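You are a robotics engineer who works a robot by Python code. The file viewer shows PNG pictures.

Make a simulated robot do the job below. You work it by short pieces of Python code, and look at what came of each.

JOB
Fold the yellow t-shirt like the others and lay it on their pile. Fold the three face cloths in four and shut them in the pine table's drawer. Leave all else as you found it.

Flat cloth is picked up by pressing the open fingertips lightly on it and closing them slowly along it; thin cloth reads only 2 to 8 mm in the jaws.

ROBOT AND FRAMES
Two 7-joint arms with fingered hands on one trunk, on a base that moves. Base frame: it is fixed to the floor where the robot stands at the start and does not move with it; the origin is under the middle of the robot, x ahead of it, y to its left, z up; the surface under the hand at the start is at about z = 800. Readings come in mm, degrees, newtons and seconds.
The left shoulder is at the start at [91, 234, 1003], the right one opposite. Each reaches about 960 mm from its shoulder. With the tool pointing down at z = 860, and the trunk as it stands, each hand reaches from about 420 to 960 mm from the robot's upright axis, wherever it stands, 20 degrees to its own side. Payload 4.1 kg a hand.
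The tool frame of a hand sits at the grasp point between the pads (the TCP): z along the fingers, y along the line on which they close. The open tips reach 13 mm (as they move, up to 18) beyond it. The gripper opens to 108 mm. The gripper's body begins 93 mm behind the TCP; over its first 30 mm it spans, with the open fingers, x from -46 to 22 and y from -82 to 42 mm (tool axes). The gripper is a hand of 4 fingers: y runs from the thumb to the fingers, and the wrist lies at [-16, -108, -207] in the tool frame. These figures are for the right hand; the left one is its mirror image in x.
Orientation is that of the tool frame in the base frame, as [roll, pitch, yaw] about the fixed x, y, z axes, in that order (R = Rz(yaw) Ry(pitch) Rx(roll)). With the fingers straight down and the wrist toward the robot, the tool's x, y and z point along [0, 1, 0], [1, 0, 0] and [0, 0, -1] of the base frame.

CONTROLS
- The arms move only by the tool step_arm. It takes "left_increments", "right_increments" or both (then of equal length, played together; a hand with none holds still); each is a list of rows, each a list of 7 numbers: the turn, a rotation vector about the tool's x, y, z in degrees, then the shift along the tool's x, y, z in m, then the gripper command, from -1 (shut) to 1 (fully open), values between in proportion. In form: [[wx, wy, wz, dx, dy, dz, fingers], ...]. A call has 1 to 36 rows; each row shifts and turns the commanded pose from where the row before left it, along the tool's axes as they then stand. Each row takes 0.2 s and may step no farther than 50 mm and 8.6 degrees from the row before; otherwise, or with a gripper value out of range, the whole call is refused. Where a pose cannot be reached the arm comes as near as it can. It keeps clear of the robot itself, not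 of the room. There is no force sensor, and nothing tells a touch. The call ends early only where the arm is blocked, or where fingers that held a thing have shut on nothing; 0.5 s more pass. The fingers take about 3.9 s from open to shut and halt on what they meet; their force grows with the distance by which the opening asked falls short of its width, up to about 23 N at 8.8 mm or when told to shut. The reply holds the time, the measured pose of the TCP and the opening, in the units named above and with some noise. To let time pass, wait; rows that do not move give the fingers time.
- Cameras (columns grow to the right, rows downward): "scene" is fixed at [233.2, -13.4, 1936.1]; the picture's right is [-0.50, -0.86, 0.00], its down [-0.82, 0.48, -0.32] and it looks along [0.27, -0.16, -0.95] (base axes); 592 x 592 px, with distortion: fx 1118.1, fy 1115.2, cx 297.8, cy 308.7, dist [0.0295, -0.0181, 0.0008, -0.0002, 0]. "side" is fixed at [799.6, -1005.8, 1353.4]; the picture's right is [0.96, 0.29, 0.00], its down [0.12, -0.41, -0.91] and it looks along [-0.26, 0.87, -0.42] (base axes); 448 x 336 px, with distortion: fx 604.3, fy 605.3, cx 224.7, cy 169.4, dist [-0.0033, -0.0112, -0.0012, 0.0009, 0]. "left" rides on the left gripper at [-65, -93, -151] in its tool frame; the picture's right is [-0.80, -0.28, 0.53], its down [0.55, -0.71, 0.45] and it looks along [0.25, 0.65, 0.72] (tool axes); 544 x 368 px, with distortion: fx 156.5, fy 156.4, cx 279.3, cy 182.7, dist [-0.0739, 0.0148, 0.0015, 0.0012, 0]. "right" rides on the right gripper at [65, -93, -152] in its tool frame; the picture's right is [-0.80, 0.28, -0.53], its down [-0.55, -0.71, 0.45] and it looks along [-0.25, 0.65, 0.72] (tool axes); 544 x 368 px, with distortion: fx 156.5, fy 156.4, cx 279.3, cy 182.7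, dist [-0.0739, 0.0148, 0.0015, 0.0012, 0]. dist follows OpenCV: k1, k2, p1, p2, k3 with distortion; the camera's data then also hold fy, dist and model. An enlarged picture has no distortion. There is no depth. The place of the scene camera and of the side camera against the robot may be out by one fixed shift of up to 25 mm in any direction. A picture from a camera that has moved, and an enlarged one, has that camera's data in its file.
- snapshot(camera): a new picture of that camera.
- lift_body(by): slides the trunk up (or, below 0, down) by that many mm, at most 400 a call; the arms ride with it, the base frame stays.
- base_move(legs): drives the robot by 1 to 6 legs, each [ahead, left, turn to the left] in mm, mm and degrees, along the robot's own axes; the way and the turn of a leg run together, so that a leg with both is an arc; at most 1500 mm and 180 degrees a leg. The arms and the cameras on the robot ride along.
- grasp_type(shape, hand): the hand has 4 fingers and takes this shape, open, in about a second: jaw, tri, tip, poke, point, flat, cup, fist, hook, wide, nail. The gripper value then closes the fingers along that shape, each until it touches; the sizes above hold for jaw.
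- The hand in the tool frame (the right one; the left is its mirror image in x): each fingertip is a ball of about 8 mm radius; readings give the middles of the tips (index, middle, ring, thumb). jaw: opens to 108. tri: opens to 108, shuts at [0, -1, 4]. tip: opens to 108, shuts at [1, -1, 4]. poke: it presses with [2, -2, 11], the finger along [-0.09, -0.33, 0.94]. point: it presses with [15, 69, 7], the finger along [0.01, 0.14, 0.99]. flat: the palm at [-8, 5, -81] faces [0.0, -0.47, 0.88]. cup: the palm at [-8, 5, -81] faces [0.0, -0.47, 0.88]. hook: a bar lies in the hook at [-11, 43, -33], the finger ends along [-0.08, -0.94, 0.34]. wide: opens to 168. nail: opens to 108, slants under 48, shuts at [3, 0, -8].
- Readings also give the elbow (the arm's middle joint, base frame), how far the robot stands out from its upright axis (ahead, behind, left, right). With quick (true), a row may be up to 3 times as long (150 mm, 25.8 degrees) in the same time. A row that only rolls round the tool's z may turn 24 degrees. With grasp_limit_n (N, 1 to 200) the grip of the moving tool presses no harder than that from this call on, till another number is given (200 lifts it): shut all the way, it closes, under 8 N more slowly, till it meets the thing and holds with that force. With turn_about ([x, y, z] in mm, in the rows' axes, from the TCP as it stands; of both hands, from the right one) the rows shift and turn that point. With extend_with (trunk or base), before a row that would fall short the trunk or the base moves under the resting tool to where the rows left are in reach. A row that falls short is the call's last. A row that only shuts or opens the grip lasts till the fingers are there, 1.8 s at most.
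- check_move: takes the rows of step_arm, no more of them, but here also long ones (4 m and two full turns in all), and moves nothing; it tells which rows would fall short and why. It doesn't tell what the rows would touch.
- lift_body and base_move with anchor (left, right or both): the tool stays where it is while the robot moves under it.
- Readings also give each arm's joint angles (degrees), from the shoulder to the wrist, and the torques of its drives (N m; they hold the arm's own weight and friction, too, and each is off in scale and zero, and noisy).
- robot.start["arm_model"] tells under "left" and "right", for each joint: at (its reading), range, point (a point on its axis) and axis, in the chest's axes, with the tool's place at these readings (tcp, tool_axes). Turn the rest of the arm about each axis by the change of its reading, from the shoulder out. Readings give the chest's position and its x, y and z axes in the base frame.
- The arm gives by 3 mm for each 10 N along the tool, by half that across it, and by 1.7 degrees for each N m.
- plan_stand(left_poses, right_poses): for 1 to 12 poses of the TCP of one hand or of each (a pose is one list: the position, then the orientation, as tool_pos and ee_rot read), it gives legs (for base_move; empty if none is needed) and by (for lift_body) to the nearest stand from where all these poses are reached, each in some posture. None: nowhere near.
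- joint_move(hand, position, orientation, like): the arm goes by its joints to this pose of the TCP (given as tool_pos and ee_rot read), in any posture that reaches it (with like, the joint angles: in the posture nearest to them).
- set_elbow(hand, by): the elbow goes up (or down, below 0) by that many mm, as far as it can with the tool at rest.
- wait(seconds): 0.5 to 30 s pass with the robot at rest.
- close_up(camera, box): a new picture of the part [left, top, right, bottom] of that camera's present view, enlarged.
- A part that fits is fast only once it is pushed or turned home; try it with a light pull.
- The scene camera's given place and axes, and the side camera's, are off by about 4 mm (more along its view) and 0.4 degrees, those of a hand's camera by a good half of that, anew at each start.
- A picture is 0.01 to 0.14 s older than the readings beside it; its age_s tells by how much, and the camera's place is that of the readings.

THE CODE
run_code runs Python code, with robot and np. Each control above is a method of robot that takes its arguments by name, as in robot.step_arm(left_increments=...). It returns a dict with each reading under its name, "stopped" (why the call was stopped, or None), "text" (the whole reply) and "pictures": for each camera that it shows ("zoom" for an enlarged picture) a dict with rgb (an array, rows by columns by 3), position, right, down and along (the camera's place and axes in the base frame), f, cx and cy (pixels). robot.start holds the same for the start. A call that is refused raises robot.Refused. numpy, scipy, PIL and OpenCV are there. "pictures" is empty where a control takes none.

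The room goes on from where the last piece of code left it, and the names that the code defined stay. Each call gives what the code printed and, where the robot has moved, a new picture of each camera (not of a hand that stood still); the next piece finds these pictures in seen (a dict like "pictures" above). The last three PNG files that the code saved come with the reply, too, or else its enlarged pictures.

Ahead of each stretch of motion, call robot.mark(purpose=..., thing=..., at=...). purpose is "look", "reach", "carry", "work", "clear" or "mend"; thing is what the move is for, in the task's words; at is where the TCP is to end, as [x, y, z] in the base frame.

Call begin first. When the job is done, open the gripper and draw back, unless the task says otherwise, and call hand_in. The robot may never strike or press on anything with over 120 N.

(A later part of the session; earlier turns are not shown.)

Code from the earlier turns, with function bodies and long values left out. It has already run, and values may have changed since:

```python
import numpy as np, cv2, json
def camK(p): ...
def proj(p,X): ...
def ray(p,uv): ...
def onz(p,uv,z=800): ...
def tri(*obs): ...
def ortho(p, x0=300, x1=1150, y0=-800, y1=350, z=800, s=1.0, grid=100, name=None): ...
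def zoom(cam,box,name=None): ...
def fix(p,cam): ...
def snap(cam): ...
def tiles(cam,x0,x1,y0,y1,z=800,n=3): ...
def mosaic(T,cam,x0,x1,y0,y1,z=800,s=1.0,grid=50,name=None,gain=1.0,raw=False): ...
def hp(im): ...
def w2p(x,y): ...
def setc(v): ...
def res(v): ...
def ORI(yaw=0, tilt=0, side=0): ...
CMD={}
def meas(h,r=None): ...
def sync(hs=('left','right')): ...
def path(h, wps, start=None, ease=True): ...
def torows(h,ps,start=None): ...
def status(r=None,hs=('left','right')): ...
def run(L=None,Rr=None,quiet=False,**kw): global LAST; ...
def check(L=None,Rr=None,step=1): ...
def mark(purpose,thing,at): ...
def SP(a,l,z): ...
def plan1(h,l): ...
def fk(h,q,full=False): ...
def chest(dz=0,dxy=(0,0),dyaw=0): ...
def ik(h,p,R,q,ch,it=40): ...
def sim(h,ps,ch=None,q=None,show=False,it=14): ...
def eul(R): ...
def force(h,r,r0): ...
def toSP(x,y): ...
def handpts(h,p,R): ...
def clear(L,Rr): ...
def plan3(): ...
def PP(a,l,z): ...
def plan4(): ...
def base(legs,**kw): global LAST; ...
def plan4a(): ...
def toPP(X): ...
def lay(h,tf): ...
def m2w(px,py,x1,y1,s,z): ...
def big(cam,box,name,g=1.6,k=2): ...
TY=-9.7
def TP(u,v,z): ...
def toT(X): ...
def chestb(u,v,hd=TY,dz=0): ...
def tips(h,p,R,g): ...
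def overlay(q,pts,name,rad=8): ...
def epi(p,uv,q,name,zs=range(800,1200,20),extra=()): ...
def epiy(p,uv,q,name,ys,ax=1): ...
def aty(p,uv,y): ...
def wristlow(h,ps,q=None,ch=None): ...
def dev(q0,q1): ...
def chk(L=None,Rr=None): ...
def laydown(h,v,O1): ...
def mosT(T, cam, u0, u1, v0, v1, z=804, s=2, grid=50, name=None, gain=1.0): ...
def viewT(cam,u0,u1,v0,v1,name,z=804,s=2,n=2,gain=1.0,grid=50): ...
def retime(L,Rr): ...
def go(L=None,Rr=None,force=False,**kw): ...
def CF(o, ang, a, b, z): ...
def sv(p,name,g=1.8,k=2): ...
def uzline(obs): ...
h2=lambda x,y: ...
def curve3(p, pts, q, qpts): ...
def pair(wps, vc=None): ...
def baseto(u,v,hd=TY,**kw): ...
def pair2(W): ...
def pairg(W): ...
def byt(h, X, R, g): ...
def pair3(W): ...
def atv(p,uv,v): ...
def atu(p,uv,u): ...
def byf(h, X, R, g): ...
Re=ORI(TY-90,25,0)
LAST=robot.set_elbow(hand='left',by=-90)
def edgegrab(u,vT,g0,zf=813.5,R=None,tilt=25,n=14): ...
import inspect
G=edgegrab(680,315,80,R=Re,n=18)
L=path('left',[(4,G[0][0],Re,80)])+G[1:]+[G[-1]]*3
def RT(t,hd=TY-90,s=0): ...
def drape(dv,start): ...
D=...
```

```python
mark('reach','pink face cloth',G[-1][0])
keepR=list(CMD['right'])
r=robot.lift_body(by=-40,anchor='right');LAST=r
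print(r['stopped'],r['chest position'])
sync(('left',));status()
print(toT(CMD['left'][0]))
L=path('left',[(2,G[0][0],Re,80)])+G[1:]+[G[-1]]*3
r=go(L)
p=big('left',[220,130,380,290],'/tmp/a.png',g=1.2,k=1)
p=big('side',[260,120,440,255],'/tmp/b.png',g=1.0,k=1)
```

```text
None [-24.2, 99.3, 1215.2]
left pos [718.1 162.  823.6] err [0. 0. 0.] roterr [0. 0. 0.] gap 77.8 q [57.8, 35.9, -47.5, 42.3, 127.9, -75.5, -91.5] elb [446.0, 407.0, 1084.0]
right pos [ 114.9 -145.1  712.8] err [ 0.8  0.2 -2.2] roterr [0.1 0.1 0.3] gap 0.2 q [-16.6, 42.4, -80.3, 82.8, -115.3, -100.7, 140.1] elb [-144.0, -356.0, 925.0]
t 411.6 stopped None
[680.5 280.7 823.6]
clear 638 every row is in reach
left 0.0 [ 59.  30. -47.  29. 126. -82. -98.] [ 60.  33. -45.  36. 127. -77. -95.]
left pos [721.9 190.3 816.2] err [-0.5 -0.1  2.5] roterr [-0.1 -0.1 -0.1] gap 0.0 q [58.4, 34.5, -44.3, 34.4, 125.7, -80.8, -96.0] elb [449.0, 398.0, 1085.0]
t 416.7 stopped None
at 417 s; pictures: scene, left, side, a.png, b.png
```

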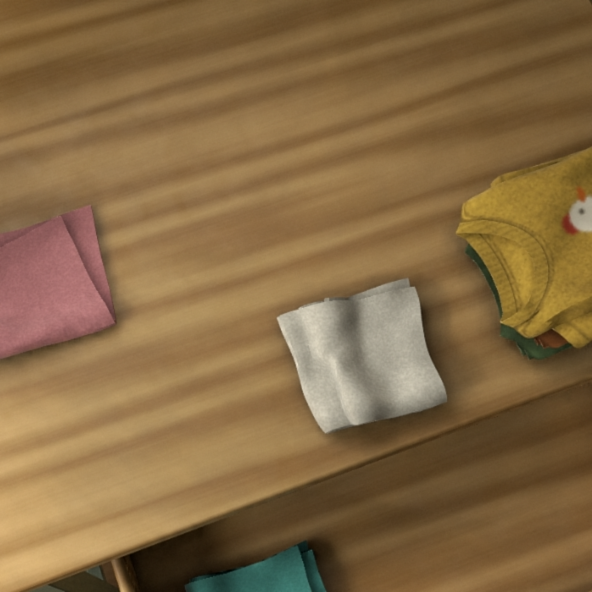

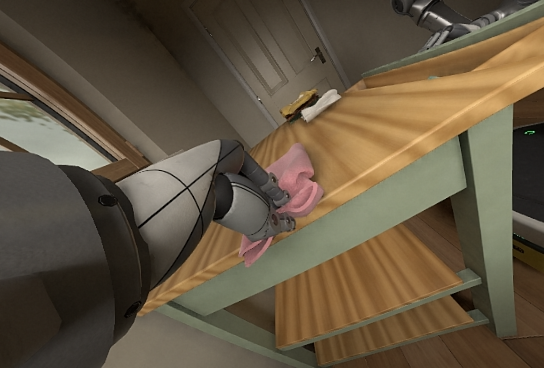

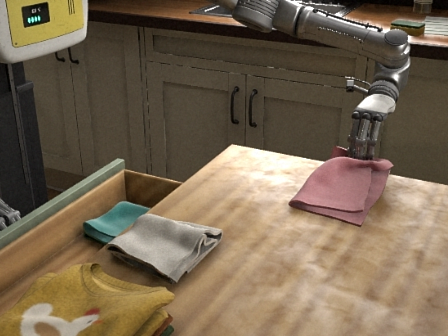

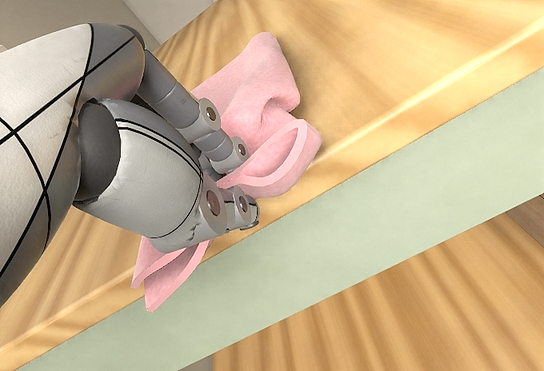

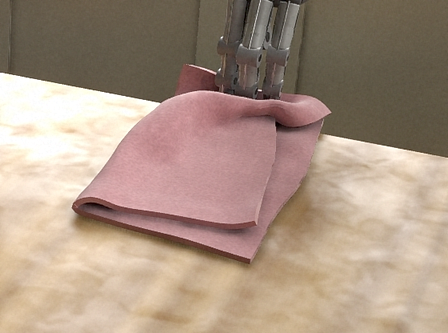

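```python
L=path('left',[(3,TP(680,298,890),RT(12),0),(7,TP(660,200,1020),RT(10),0),(7,TP(540,90,1095),RT(8),0)])
mark('carry','pink face cloth',TP(283,-148,716))
r=go(L)
p=big('left',[200,110,420,330],'/tmp/a.png',g=1.2,k=1)
p=big('side',[160,20,400,240],'/tmp/b.png',g=1.1,k=2)
```

```text
clear 546 every row is in reach
left 0.0 [ 59.  37. -63.  41. 109. -78. -91.] [ 82.  52. -47. 109. 125. -53. -19.]
left pos [ 544.    -3.2 1094.5] err [-3.4 -0.9 -0.5] roterr [-0.1 -0.1 -0.2] gap 0.0 q [83.2, 52.7, -64.9, 110.8, 109.5, -51.5, -18.2] elb [460.0, 452.0, 1267.0]
t 421.4 stopped None
at 422 s; pictures: scene, left, side, a.png, b.png
```

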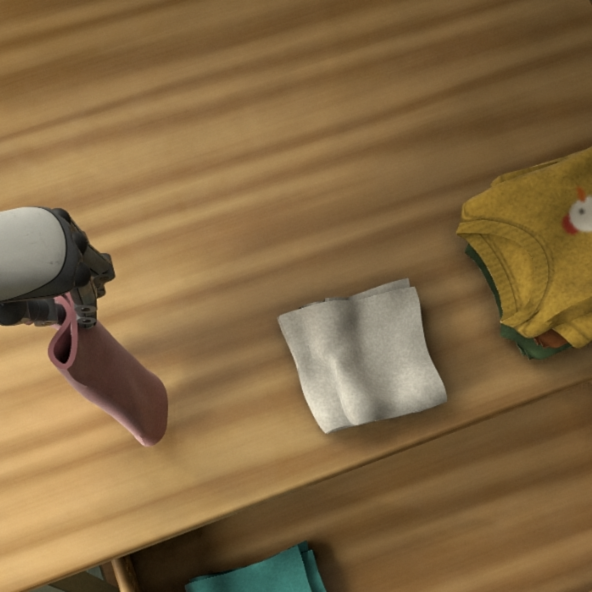

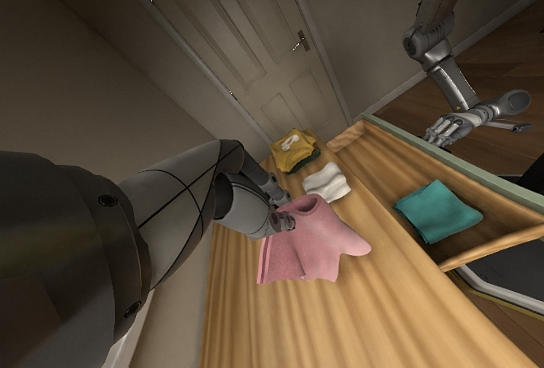

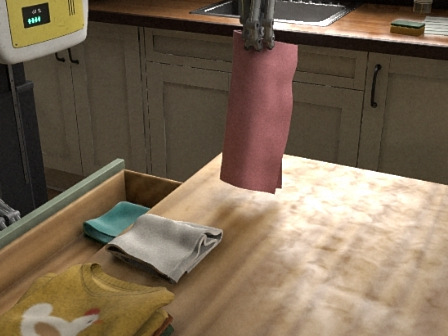

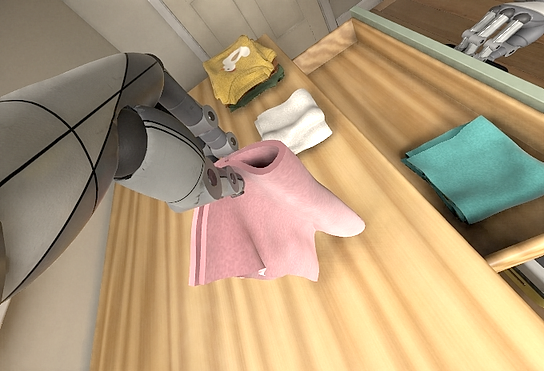

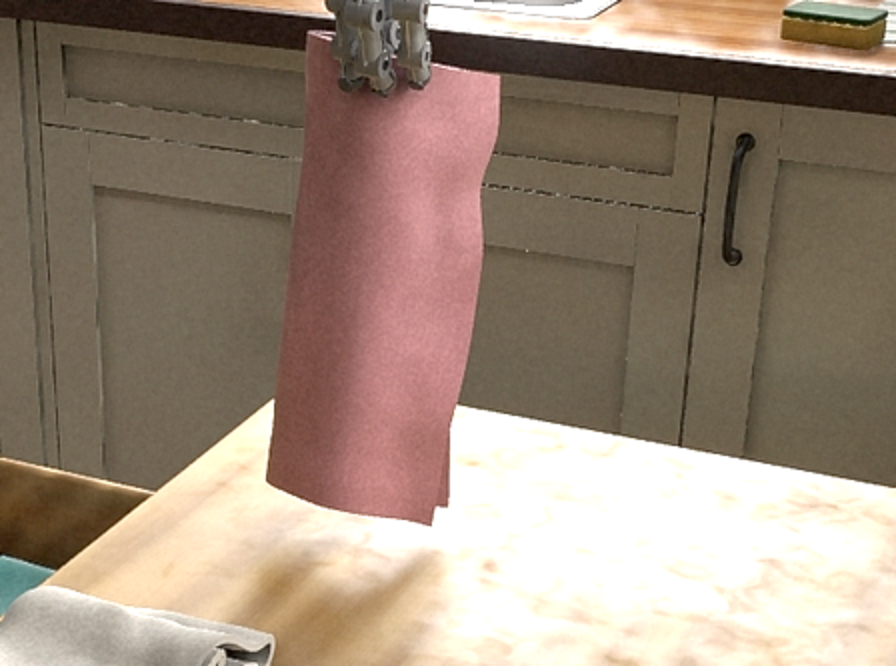

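```python
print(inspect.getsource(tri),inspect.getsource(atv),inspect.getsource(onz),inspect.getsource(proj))
pS=big('side',[160,20,400,240],'/tmp/b.png',g=1.0,k=2)
pL=big('left',[230,170,400,310],'/tmp/a.png',g=1.0,k=2)
pC=big('scene',[0,230,240,470],'/tmp/c.png',g=1.3,k=1)
```

```text
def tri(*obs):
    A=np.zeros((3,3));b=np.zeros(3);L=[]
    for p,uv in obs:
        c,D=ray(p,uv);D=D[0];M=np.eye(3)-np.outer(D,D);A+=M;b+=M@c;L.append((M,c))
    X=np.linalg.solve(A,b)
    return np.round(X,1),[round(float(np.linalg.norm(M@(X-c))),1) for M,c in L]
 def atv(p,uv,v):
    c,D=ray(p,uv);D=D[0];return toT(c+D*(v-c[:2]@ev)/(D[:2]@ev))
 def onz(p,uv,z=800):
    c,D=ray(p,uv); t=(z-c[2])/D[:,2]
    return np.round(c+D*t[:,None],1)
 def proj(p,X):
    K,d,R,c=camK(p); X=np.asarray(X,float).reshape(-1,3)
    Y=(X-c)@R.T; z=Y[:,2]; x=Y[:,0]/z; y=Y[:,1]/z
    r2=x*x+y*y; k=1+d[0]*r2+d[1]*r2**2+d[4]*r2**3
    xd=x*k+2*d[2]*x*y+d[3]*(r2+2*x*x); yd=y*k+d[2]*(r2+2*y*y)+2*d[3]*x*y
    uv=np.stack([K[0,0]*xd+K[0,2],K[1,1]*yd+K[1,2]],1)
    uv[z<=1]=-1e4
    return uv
at 424 s; pictures: b.png, a.png, c.png
```

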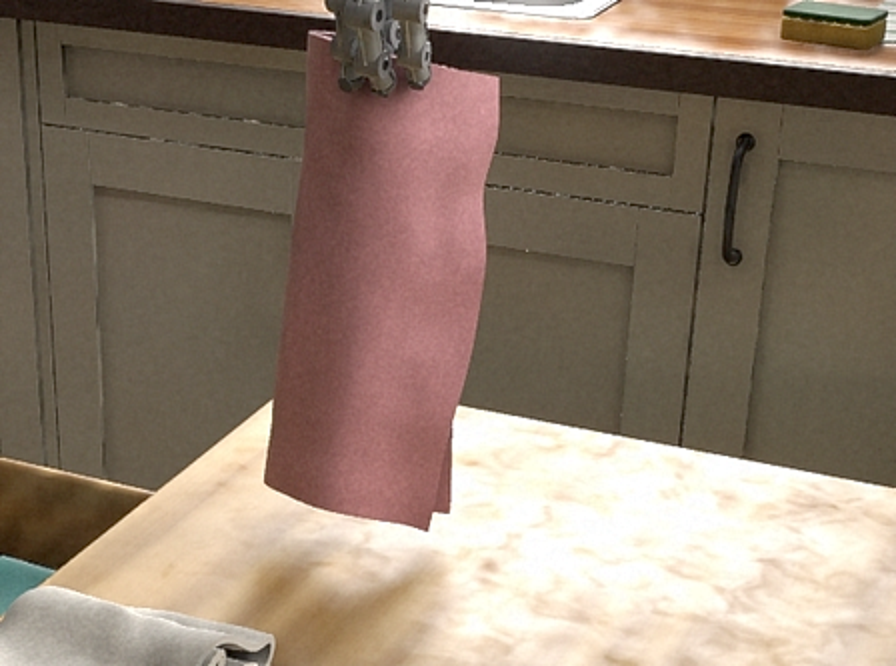

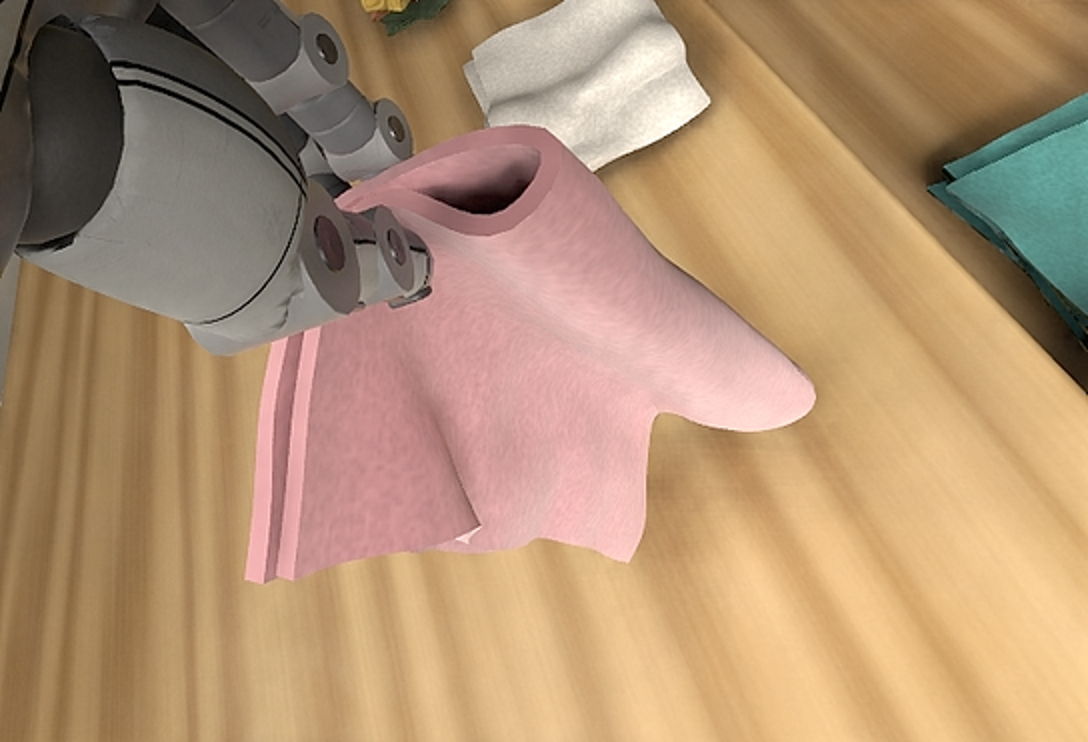

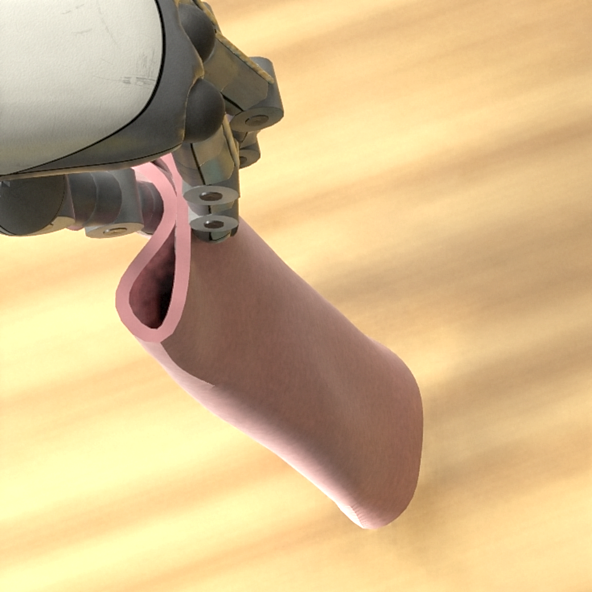

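```python
def tt(*o):
    X,e=tri(*o);return np.round(toT(X)-toT(CMD['left'][0]),0),e
print('tube bottom',tt((pS,(265,483)),(pL,(812,400)),(pC,(366,528))))
print('far bottom (thumb side layer)',tt((pS,(450,512)),(pL,(630,561))))
print('far bottom (finger side layer)?',tt((pS,(429,531)),(pL,(630,561))))
print('far top',tt((pS,(499,76)),(pL,(255,580))))
print('tube top',tt((pS,(308,33)),(pL,(548,132)),(pC,(155,340))))
print('bulge',tt((pS,(486,250)),(pL,(478,528))))
for v in (70,90,110): print(v,np.round(atv(pS,(429,531),v)-toT(CMD['left'][0])))
```

```text
tube bottom (array([ -65.,  -10., -272.]), [5.9, 4.8, 2.3])
far bottom (thumb side layer) (array([  46.,   18., -280.]), [0.5, 0.5])
far bottom (finger side layer)? (array([  42.,   13., -291.]), [7.9, 7.9])
far top (array([ 49.,  56., -11.]), [0.2, 0.2])
tube top (array([-53.,  16.,  12.]), [1.7, 0.7, 1.1])
bulge (array([  48.,   35., -113.]), [6.5, 6.5])
70 [  46.  -20. -276.]
90 [  38.    0. -287.]
110 [  31.   20. -298.]
at 424 s; pictures: none, as the robot has not moved
```

```python
dv=-163
L=path('left',[(5,TP(400,-90,1090),RT(7),0),(5,TP(300,-45+dv,1050),RT(6),0),(3,TP(287,-50+dv,977),RT(4),0),(2,TP(287,-46+dv,946),RT(4),0),(4,TP(287,45+dv,896),RT(10),0),(3,TP(287,102+dv,838),RT(8),0),(3,TP(287,122+dv,796),RT(2),0)])
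print(sim('left',L,show=3));print(chk(L),clear(L,[tuple(CMD['right'])]))
```

```text
0 [ 534.  -14. 1095.] [ 84.  51. -66. 111. 108. -51. -16.] 0.0 0.0 elb [ 463.  442. 1267.] wr [ 573.  117. 1285.]
3 [ 414. -125. 1092.] [ 92.  38. -74. 121.  85. -43.  16.] 0.0 0.0 elb [ 482.  347. 1287.] wr [ 453.    4. 1283.]
6 [ 321. -208. 1081.] [ 95.  23. -76. 120.  69. -46.  37.] 0.0 0.0 elb [ 478.  242. 1279.] wr [ 359.  -81. 1274.]
9 [ 261. -256. 1050.] [ 95.  12. -79. 116.  60. -49.  46.] 0.0 0.0 elb [ 459.  172. 1253.] wr [ 298. -131. 1244.]
12 [ 247. -258.  977.] [ 89.   7. -85. 114.  52. -49.  48.] 0.0 0.0 elb [ 452.  157. 1203.] wr [ 284. -140. 1176.]
15 [ 250. -242.  933.] [ 83.   8. -89. 115.  45. -48.  48.] 0.0 0.0 elb [ 454.  175. 1162.] wr [ 287. -122. 1130.]
18 [ 263. -165.  896.] [ 71.  19. -94. 125.  30. -46.  48.] 0.0 0.0 elb [ 462.  274. 1102.] wr [ 303.  -27. 1081.]
21 [ 273. -108.  838.] [ 64.  26. -98. 126.  24. -43.  44.] 0.0 0.0 elb [ 452.  330. 1070.] wr [ 311.   23. 1028.]
24 [276. -89. 796.] [  63.   25. -102.  123.   26.  -45.   42.] 0.0 0.0 elb [ 449.  327. 1063.] wr [311.  22. 999.]
(np.float64(0.0), array([  63.,    6., -102.,  111.,   24.,  -51.,  -16.]), array([ 95.,  51., -66., 126., 108., -43.,  49.]), np.float64(12.0))
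every row is in reach (150, 24, (np.int64(0), np.int64(0)))
at 424 s; pictures: scene, side
```

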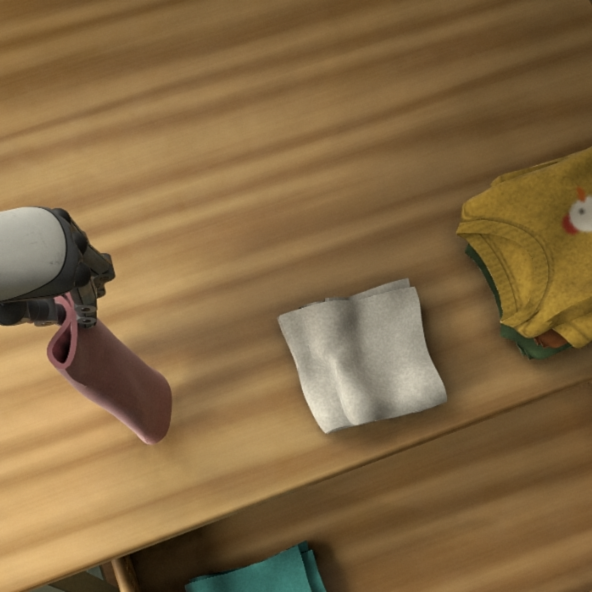

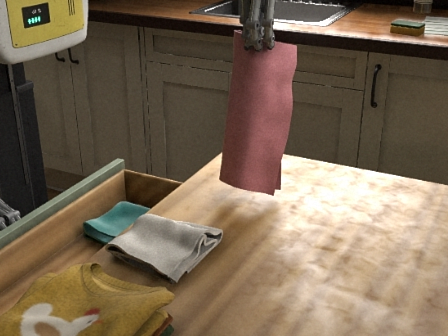

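```python
L=path('left',[(5,TP(375,25,1100),RT(7),0),(5,TP(293,-125,1060),RT(6),0),(4,TP(287,-50+dv,985),RT(4),0),(3,TP(287,-46+dv,946),RT(4),0),(4,TP(287,45+dv,896),RT(10),0),(3,TP(287,102+dv,838),RT(8),0),(3,TP(287,122+dv,796),RT(2),0)])
mark('work','pink face cloth',TP(283,4+dv,716))
r=go(L)
pL=big('left',[200,110,420,330],'/tmp/a.png',g=1.2,k=2)
pS=big('side',[40,120,240,300],'/tmp/b.png',g=1.3,k=2)
pC=big('scene',[200,400,500,592],'/tmp/c.png',g=1.4,k=2)
```

```text
clear 150 every row is in reach
left 0.0 [  63.    6. -102.  112.   24.  -52.  -16.] [ 91.  54. -65. 139. 109. -43.  48.]
left pos [273.7 -88.  794.9] err [-2.3  0.8 -1.1] roterr [ 0.1 -0.1  0. ] gap 0.0 q [62.7, 24.7, -101.7, 123.9, 25.4, -46.0, 42.0] elb [447.0, 329.0, 1059.0]
t 430.4 stopped None
at 430 s; pictures: scene, left, side, a.png, b.png, c.png
```

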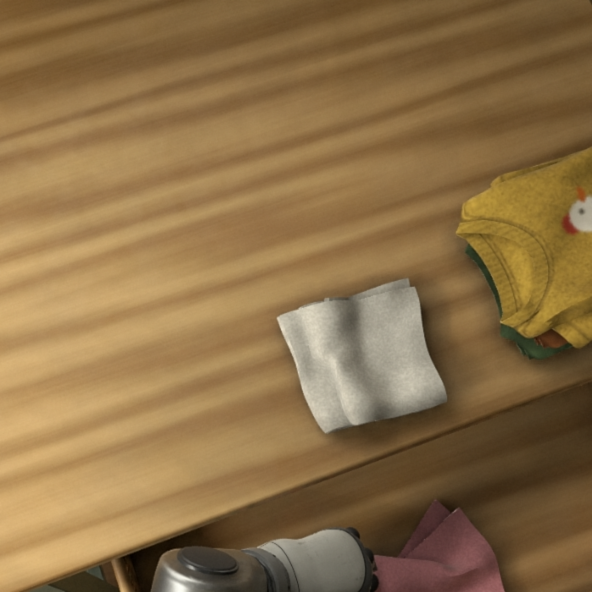

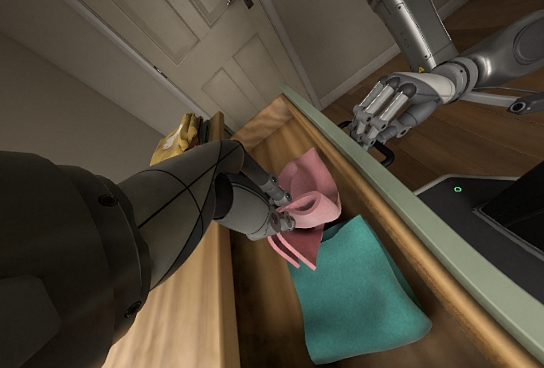

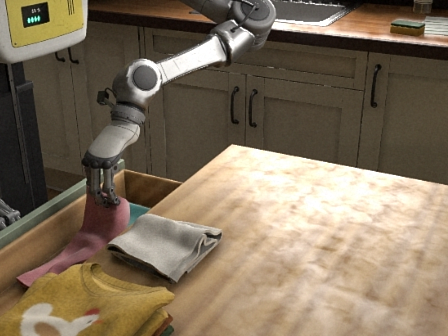

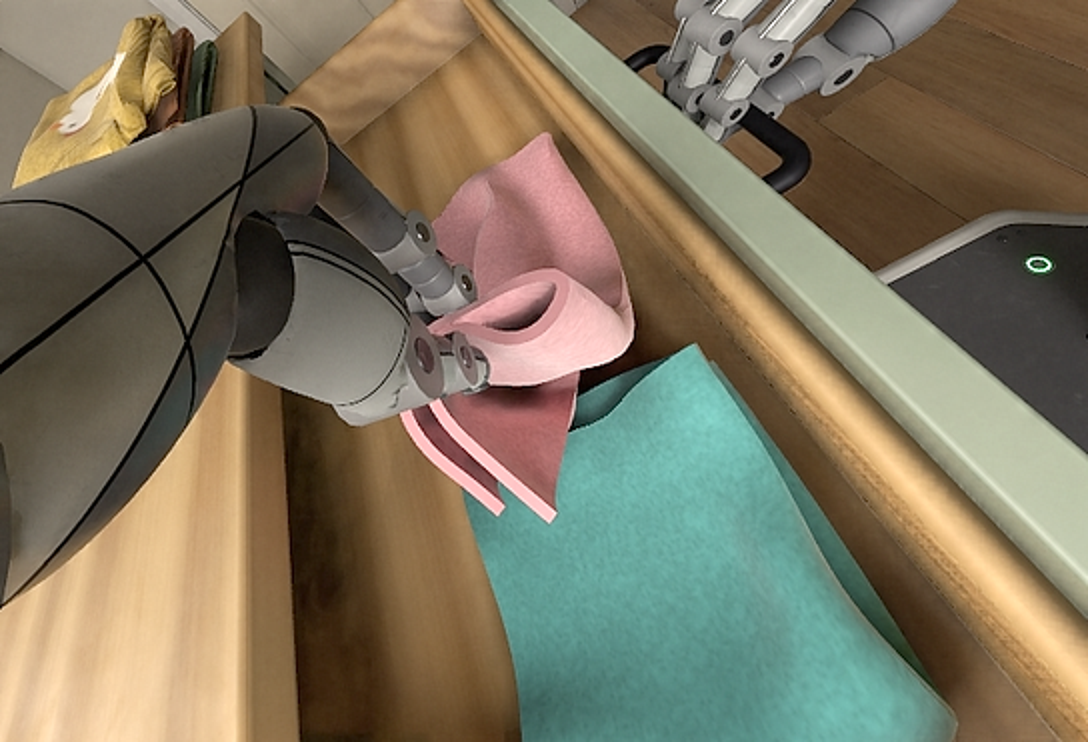

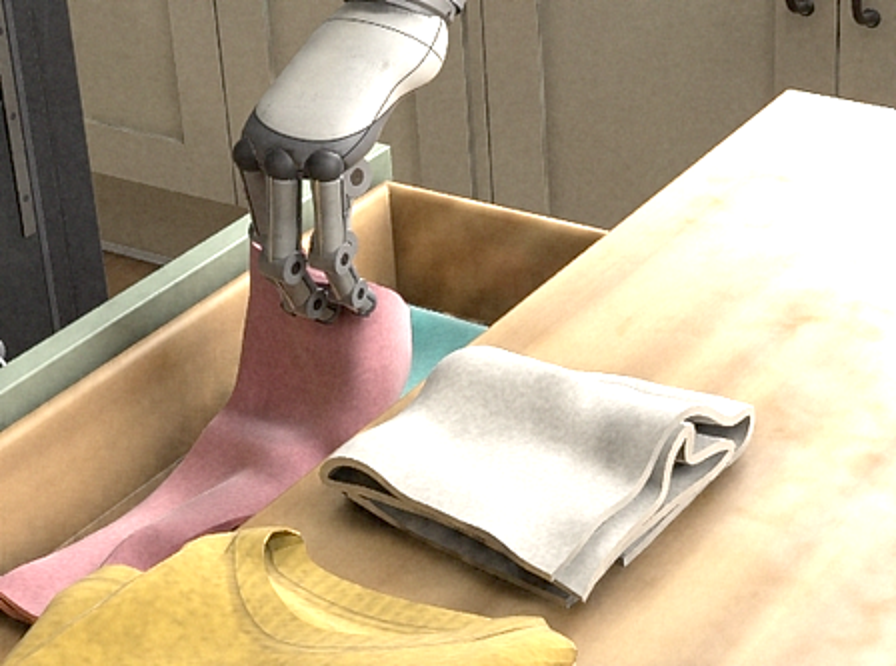

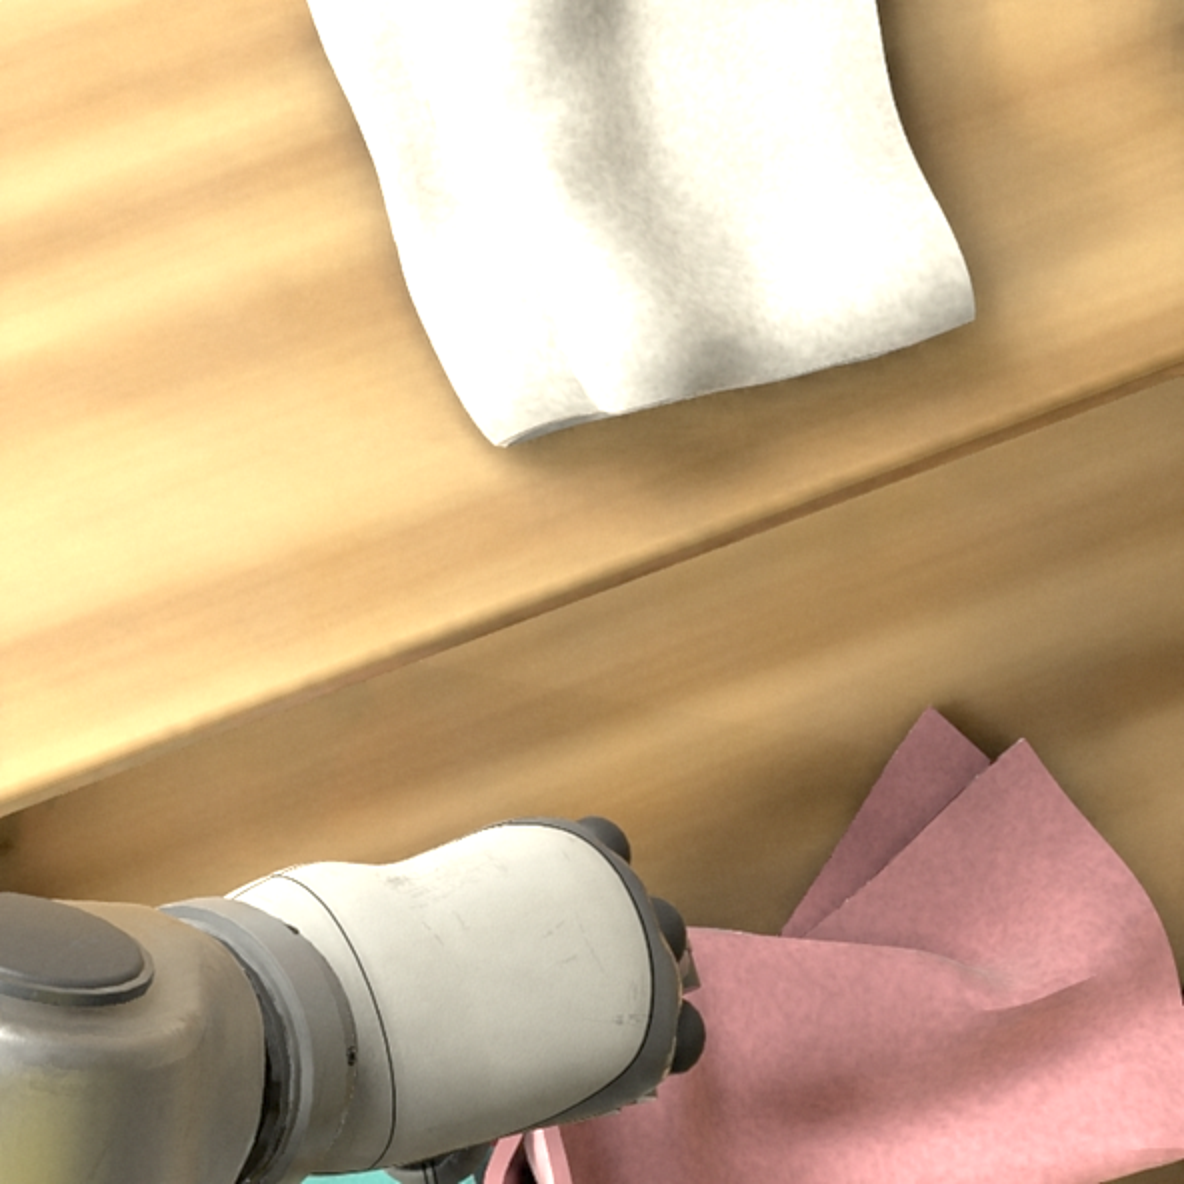

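```python
def t2(*o):
    X,e=tri(*o);return np.round(toT(X)),e
for nm,uv in (('lower corner',(931,708)),('upper corner',(1024,739)),('lower edge',(783,935)),('pleat end',(1090,980)),('tube',(1184,1160))):
    print(nm,[np.round(toT(onz(pC,uv,z)[0])) for z in (682,700)])
print('tube corner',t2((pL,(548,132)),(pS,(0,580))),[np.round(toT(onz(pL,(548,132),z)[0])) for z in (685,700)])
print('far top',[np.round(toT(onz(pL,(553,520),z)[0])) for z in (760,775,790)])
viewT('scene',180,400,-300,-20,'/tmp/a.png',z=690,s=3,gain=1.5)
pL2=big('left',[250,130,370,280],'/tmp/b.png',g=1.2,k=2)
pS2=big('side',[0,170,160,310],'/tmp/c.png',g=1.3,k=2)
```

```text
lower corner [array([ 340., -190.,  682.]), array([ 338., -187.,  700.])]
upper corner [array([ 323., -211.,  682.]), array([ 321., -208.,  700.])]
lower edge [array([ 297., -128.,  682.]), array([ 296., -126.,  700.])]
pleat end [array([ 256., -202.,  682.]), array([ 255., -199.,  700.])]
tube [array([ 203., -207.,  682.]), array([ 203., -203.,  700.])]
tube corner (array([ 203., -209.,  695.]), [1.0, 1.0]) [array([ 201., -221.,  685.]), array([ 202., -204.,  700.])]
far top [array([284.,  21., 760.]), array([279.,  24., 775.]), array([273.,  28., 790.])]
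at 430 s; pictures: a.png, b.png, c.png
```

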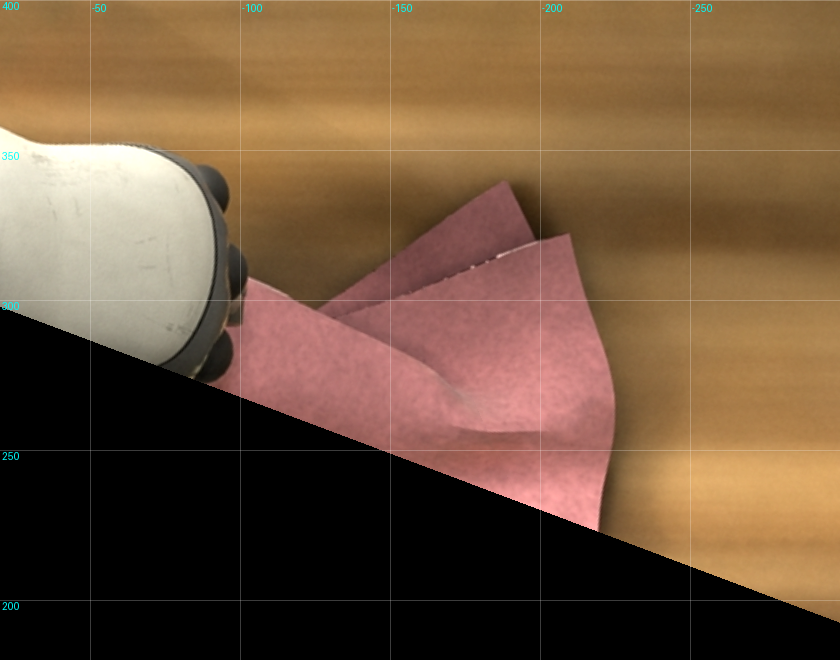

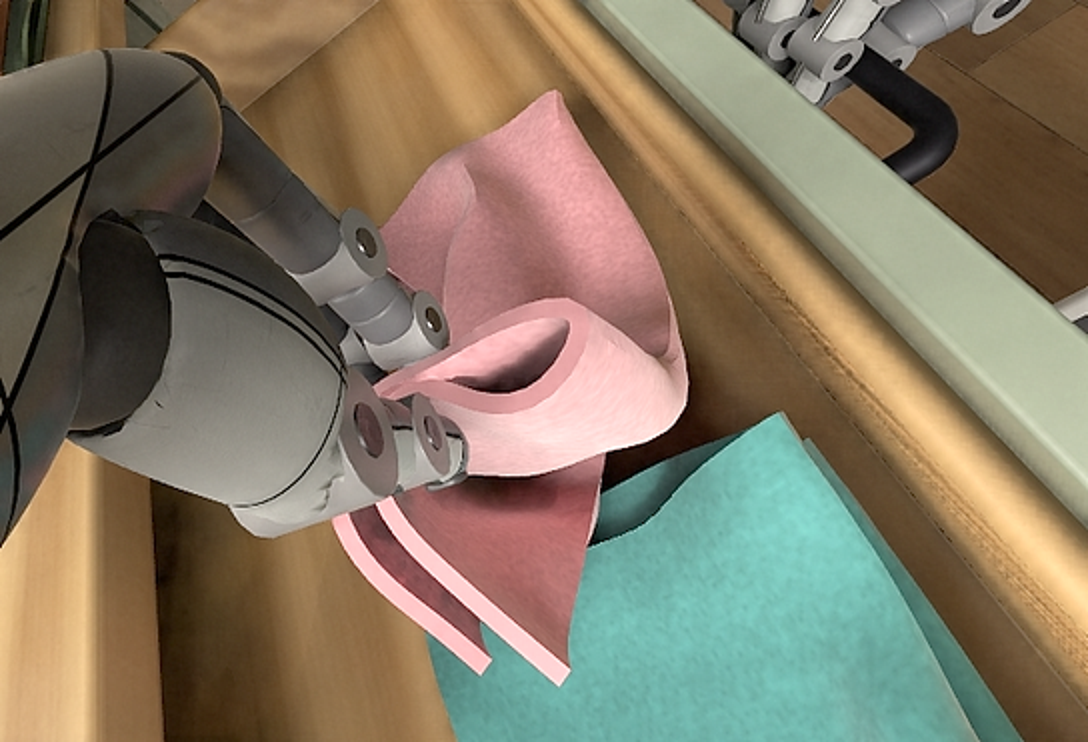

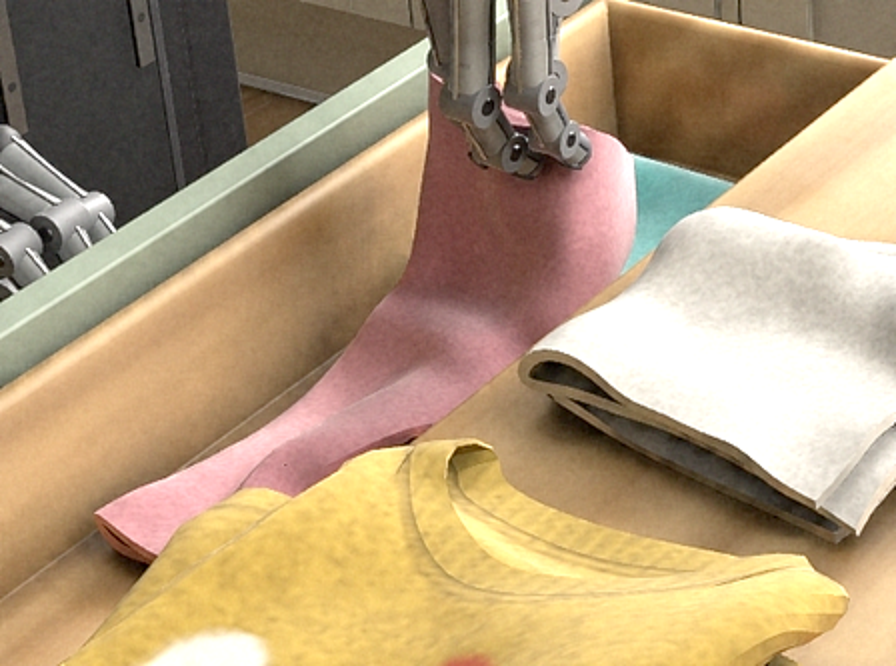

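```python
L=path('left',[(3,TP(290,-85,870),RT(-4),0),(4,TP(292,-175,950),RT(-14),0),(4,TP(294,-235,990),RT(-22),0)])
mark('mend','pink face cloth',TP(294,-235,990))
r=go(L)
pL=big('left',[200,110,420,330],'/tmp/a.png',g=1.2,k=2)
pS=big('side',[0,60,260,310],'/tmp/b.png',g=1.3,k=2)
pC=big('scene',[330,380,592,592],'/tmp/c.png',g=1.4,k=1)
```

```text
clear 153 every row is in reach
left 0.0 [  66.   -6. -101.   91.   29.  -65.   29.] [105.  24. -80. 125.  89. -47.  46.]
left pos [ 248.1 -281.4  989. ] err [-2.1 -0.2 -1. ] roterr [ 0.1 -0.2  0. ] gap 0.0 q [96.9, -8.1, -74.0, 91.8, 81.0, -74.5, 29.6] elb [393.0, 61.0, 1230.0]
t 433.4 stopped None
at 434 s; pictures: scene, left, side, a.png, b.png, c.png
```

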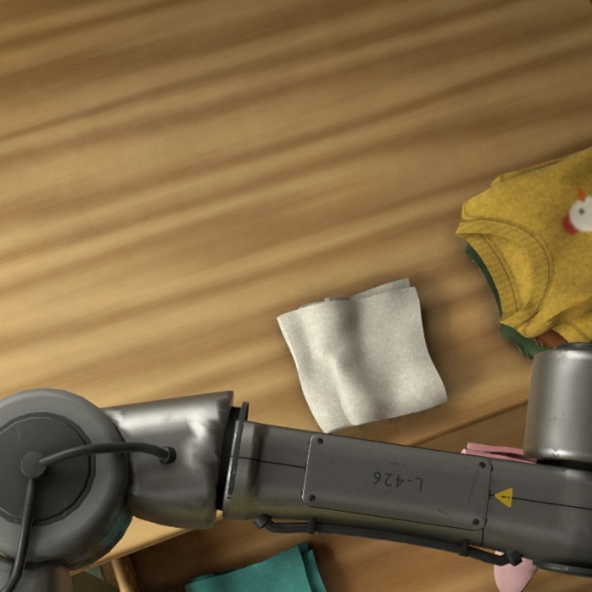

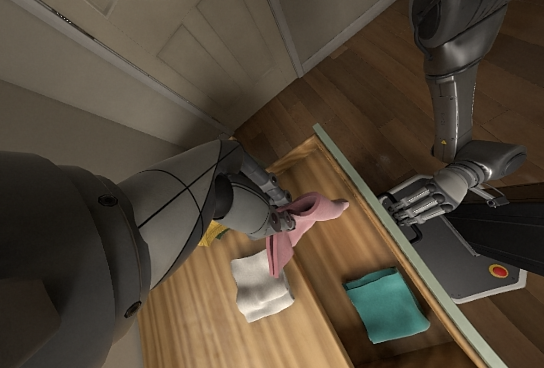

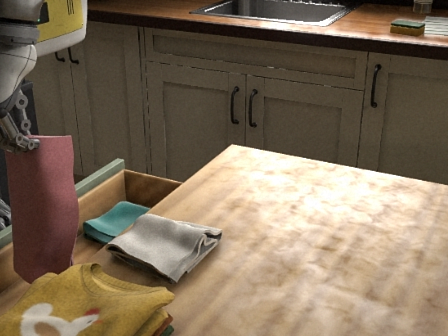

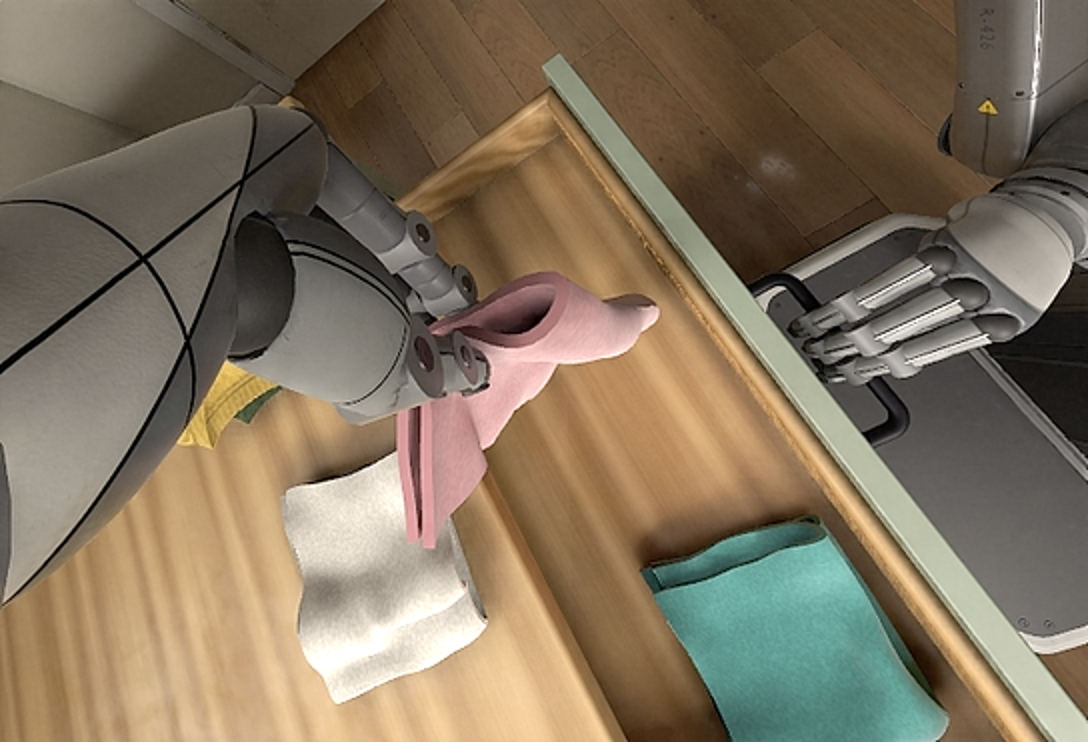

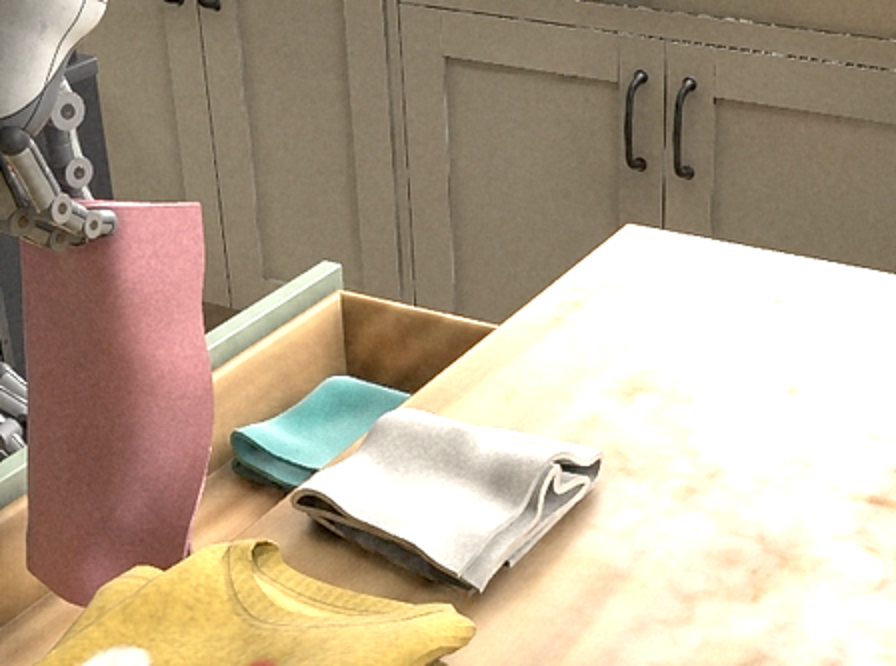

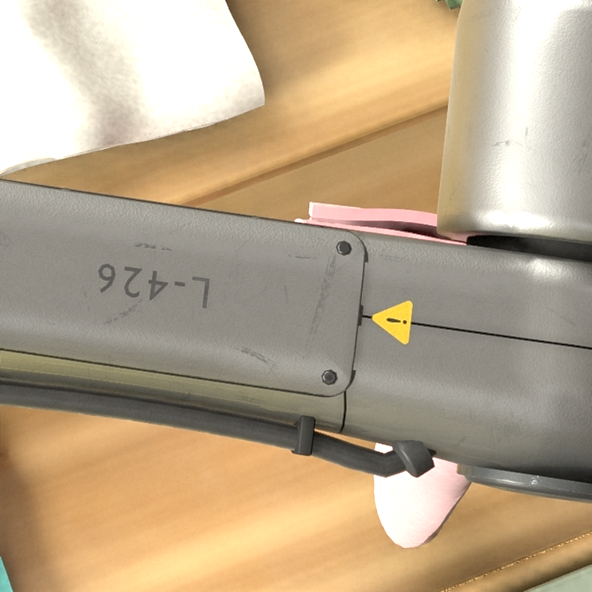

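```python
print('far top',tt((pS,(200,203)),(pL,(420,545)),(pC,(310,205))))
print('tube bottom',tt((pS,(27,567)),(pL,(658,310)),(pC,(408,546))))
pL2=big('left',[270,170,350,280],'/tmp/a.png',g=1.0,k=2)
pS2=big('side',[0,200,120,310],'/tmp/b.png',g=1.3,k=1)
```

```text
far top (array([47., 56., -5.]), [1.5, 3.2, 2.7])
tube bottom (array([ -84.,   15., -274.]), [15.9, 11.5, 5.9])
at 437 s; pictures: a.png, b.png
```

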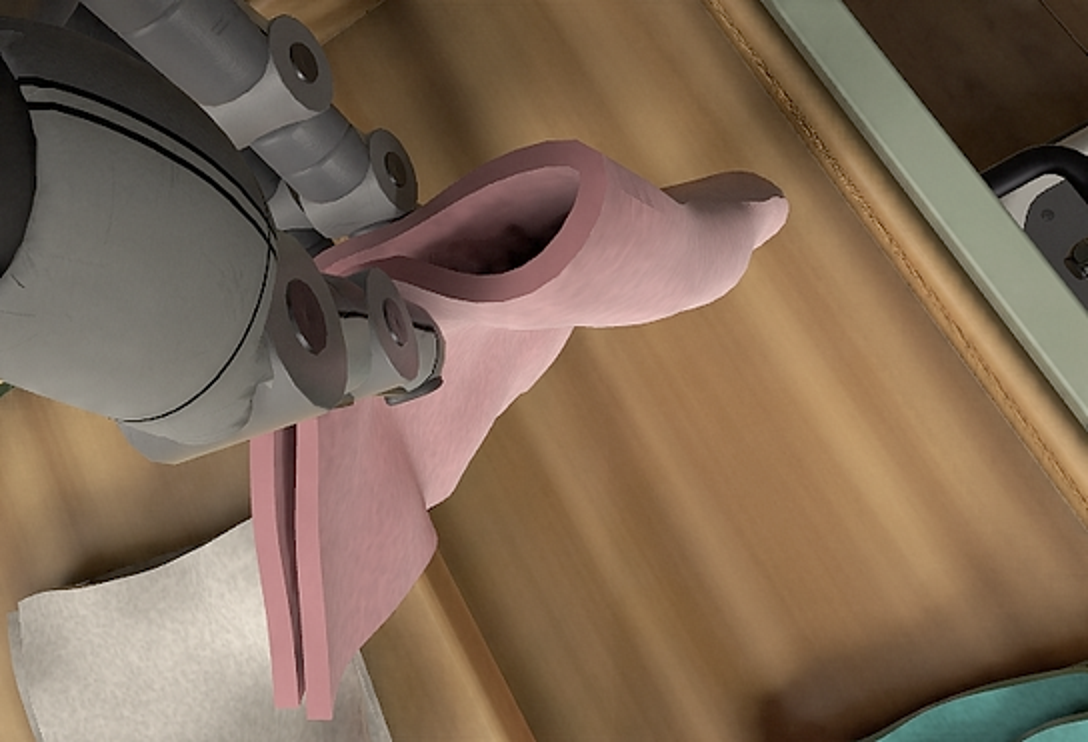

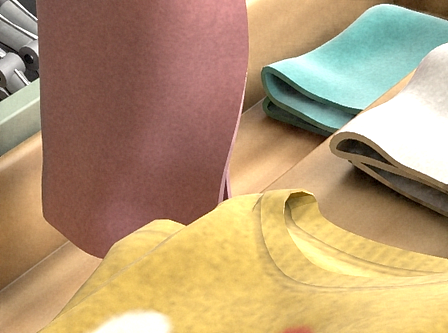

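```python
HD=TY-100
L=path('left',[(5,TP(297,-74,996),RT(-8,HD),0),(3,TP(297,-76,968),RT(-8,HD),0),(2,TP(297,-92,946),RT(-9,HD),0),(4,TP(297,-168,896),RT(-12,HD),0),(3,TP(297,-222,838),RT(-10,HD),0),(3,TP(297,-240,798),RT(-3,HD),0)])
mark('work','pink face cloth',TP(297,-90,718))
r=go(L)
pL=big('left',[200,110,420,330],'/tmp/a.png',g=1.2,k=2)
pS=big('side',[0,150,200,330],'/tmp/b.png',g=1.3,k=2)
viewT('scene',180,400,-300,20,'/tmp/c.png',z=690,s=3,gain=1.5);
```

```text
clear 174 every row is in reach
left 0.0 [ 70.  -6. -90.  90.  56. -73.  16.] [ 95.  21. -74. 129.  80. -48.  30.]
left pos [ 250.7 -285.3  796.6] err [-1.6  1.3 -1.4] roterr [ 0.2 -0.2 -0.1] gap 0.0 q [74.9, -5.3, -94.9, 90.8, 56.7, -43.2, 21.3] elb [402.0, 119.0, 1091.0]
t 441.7 stopped None
at 442 s; pictures: scene, left, side, a.png, b.png, c.png
```

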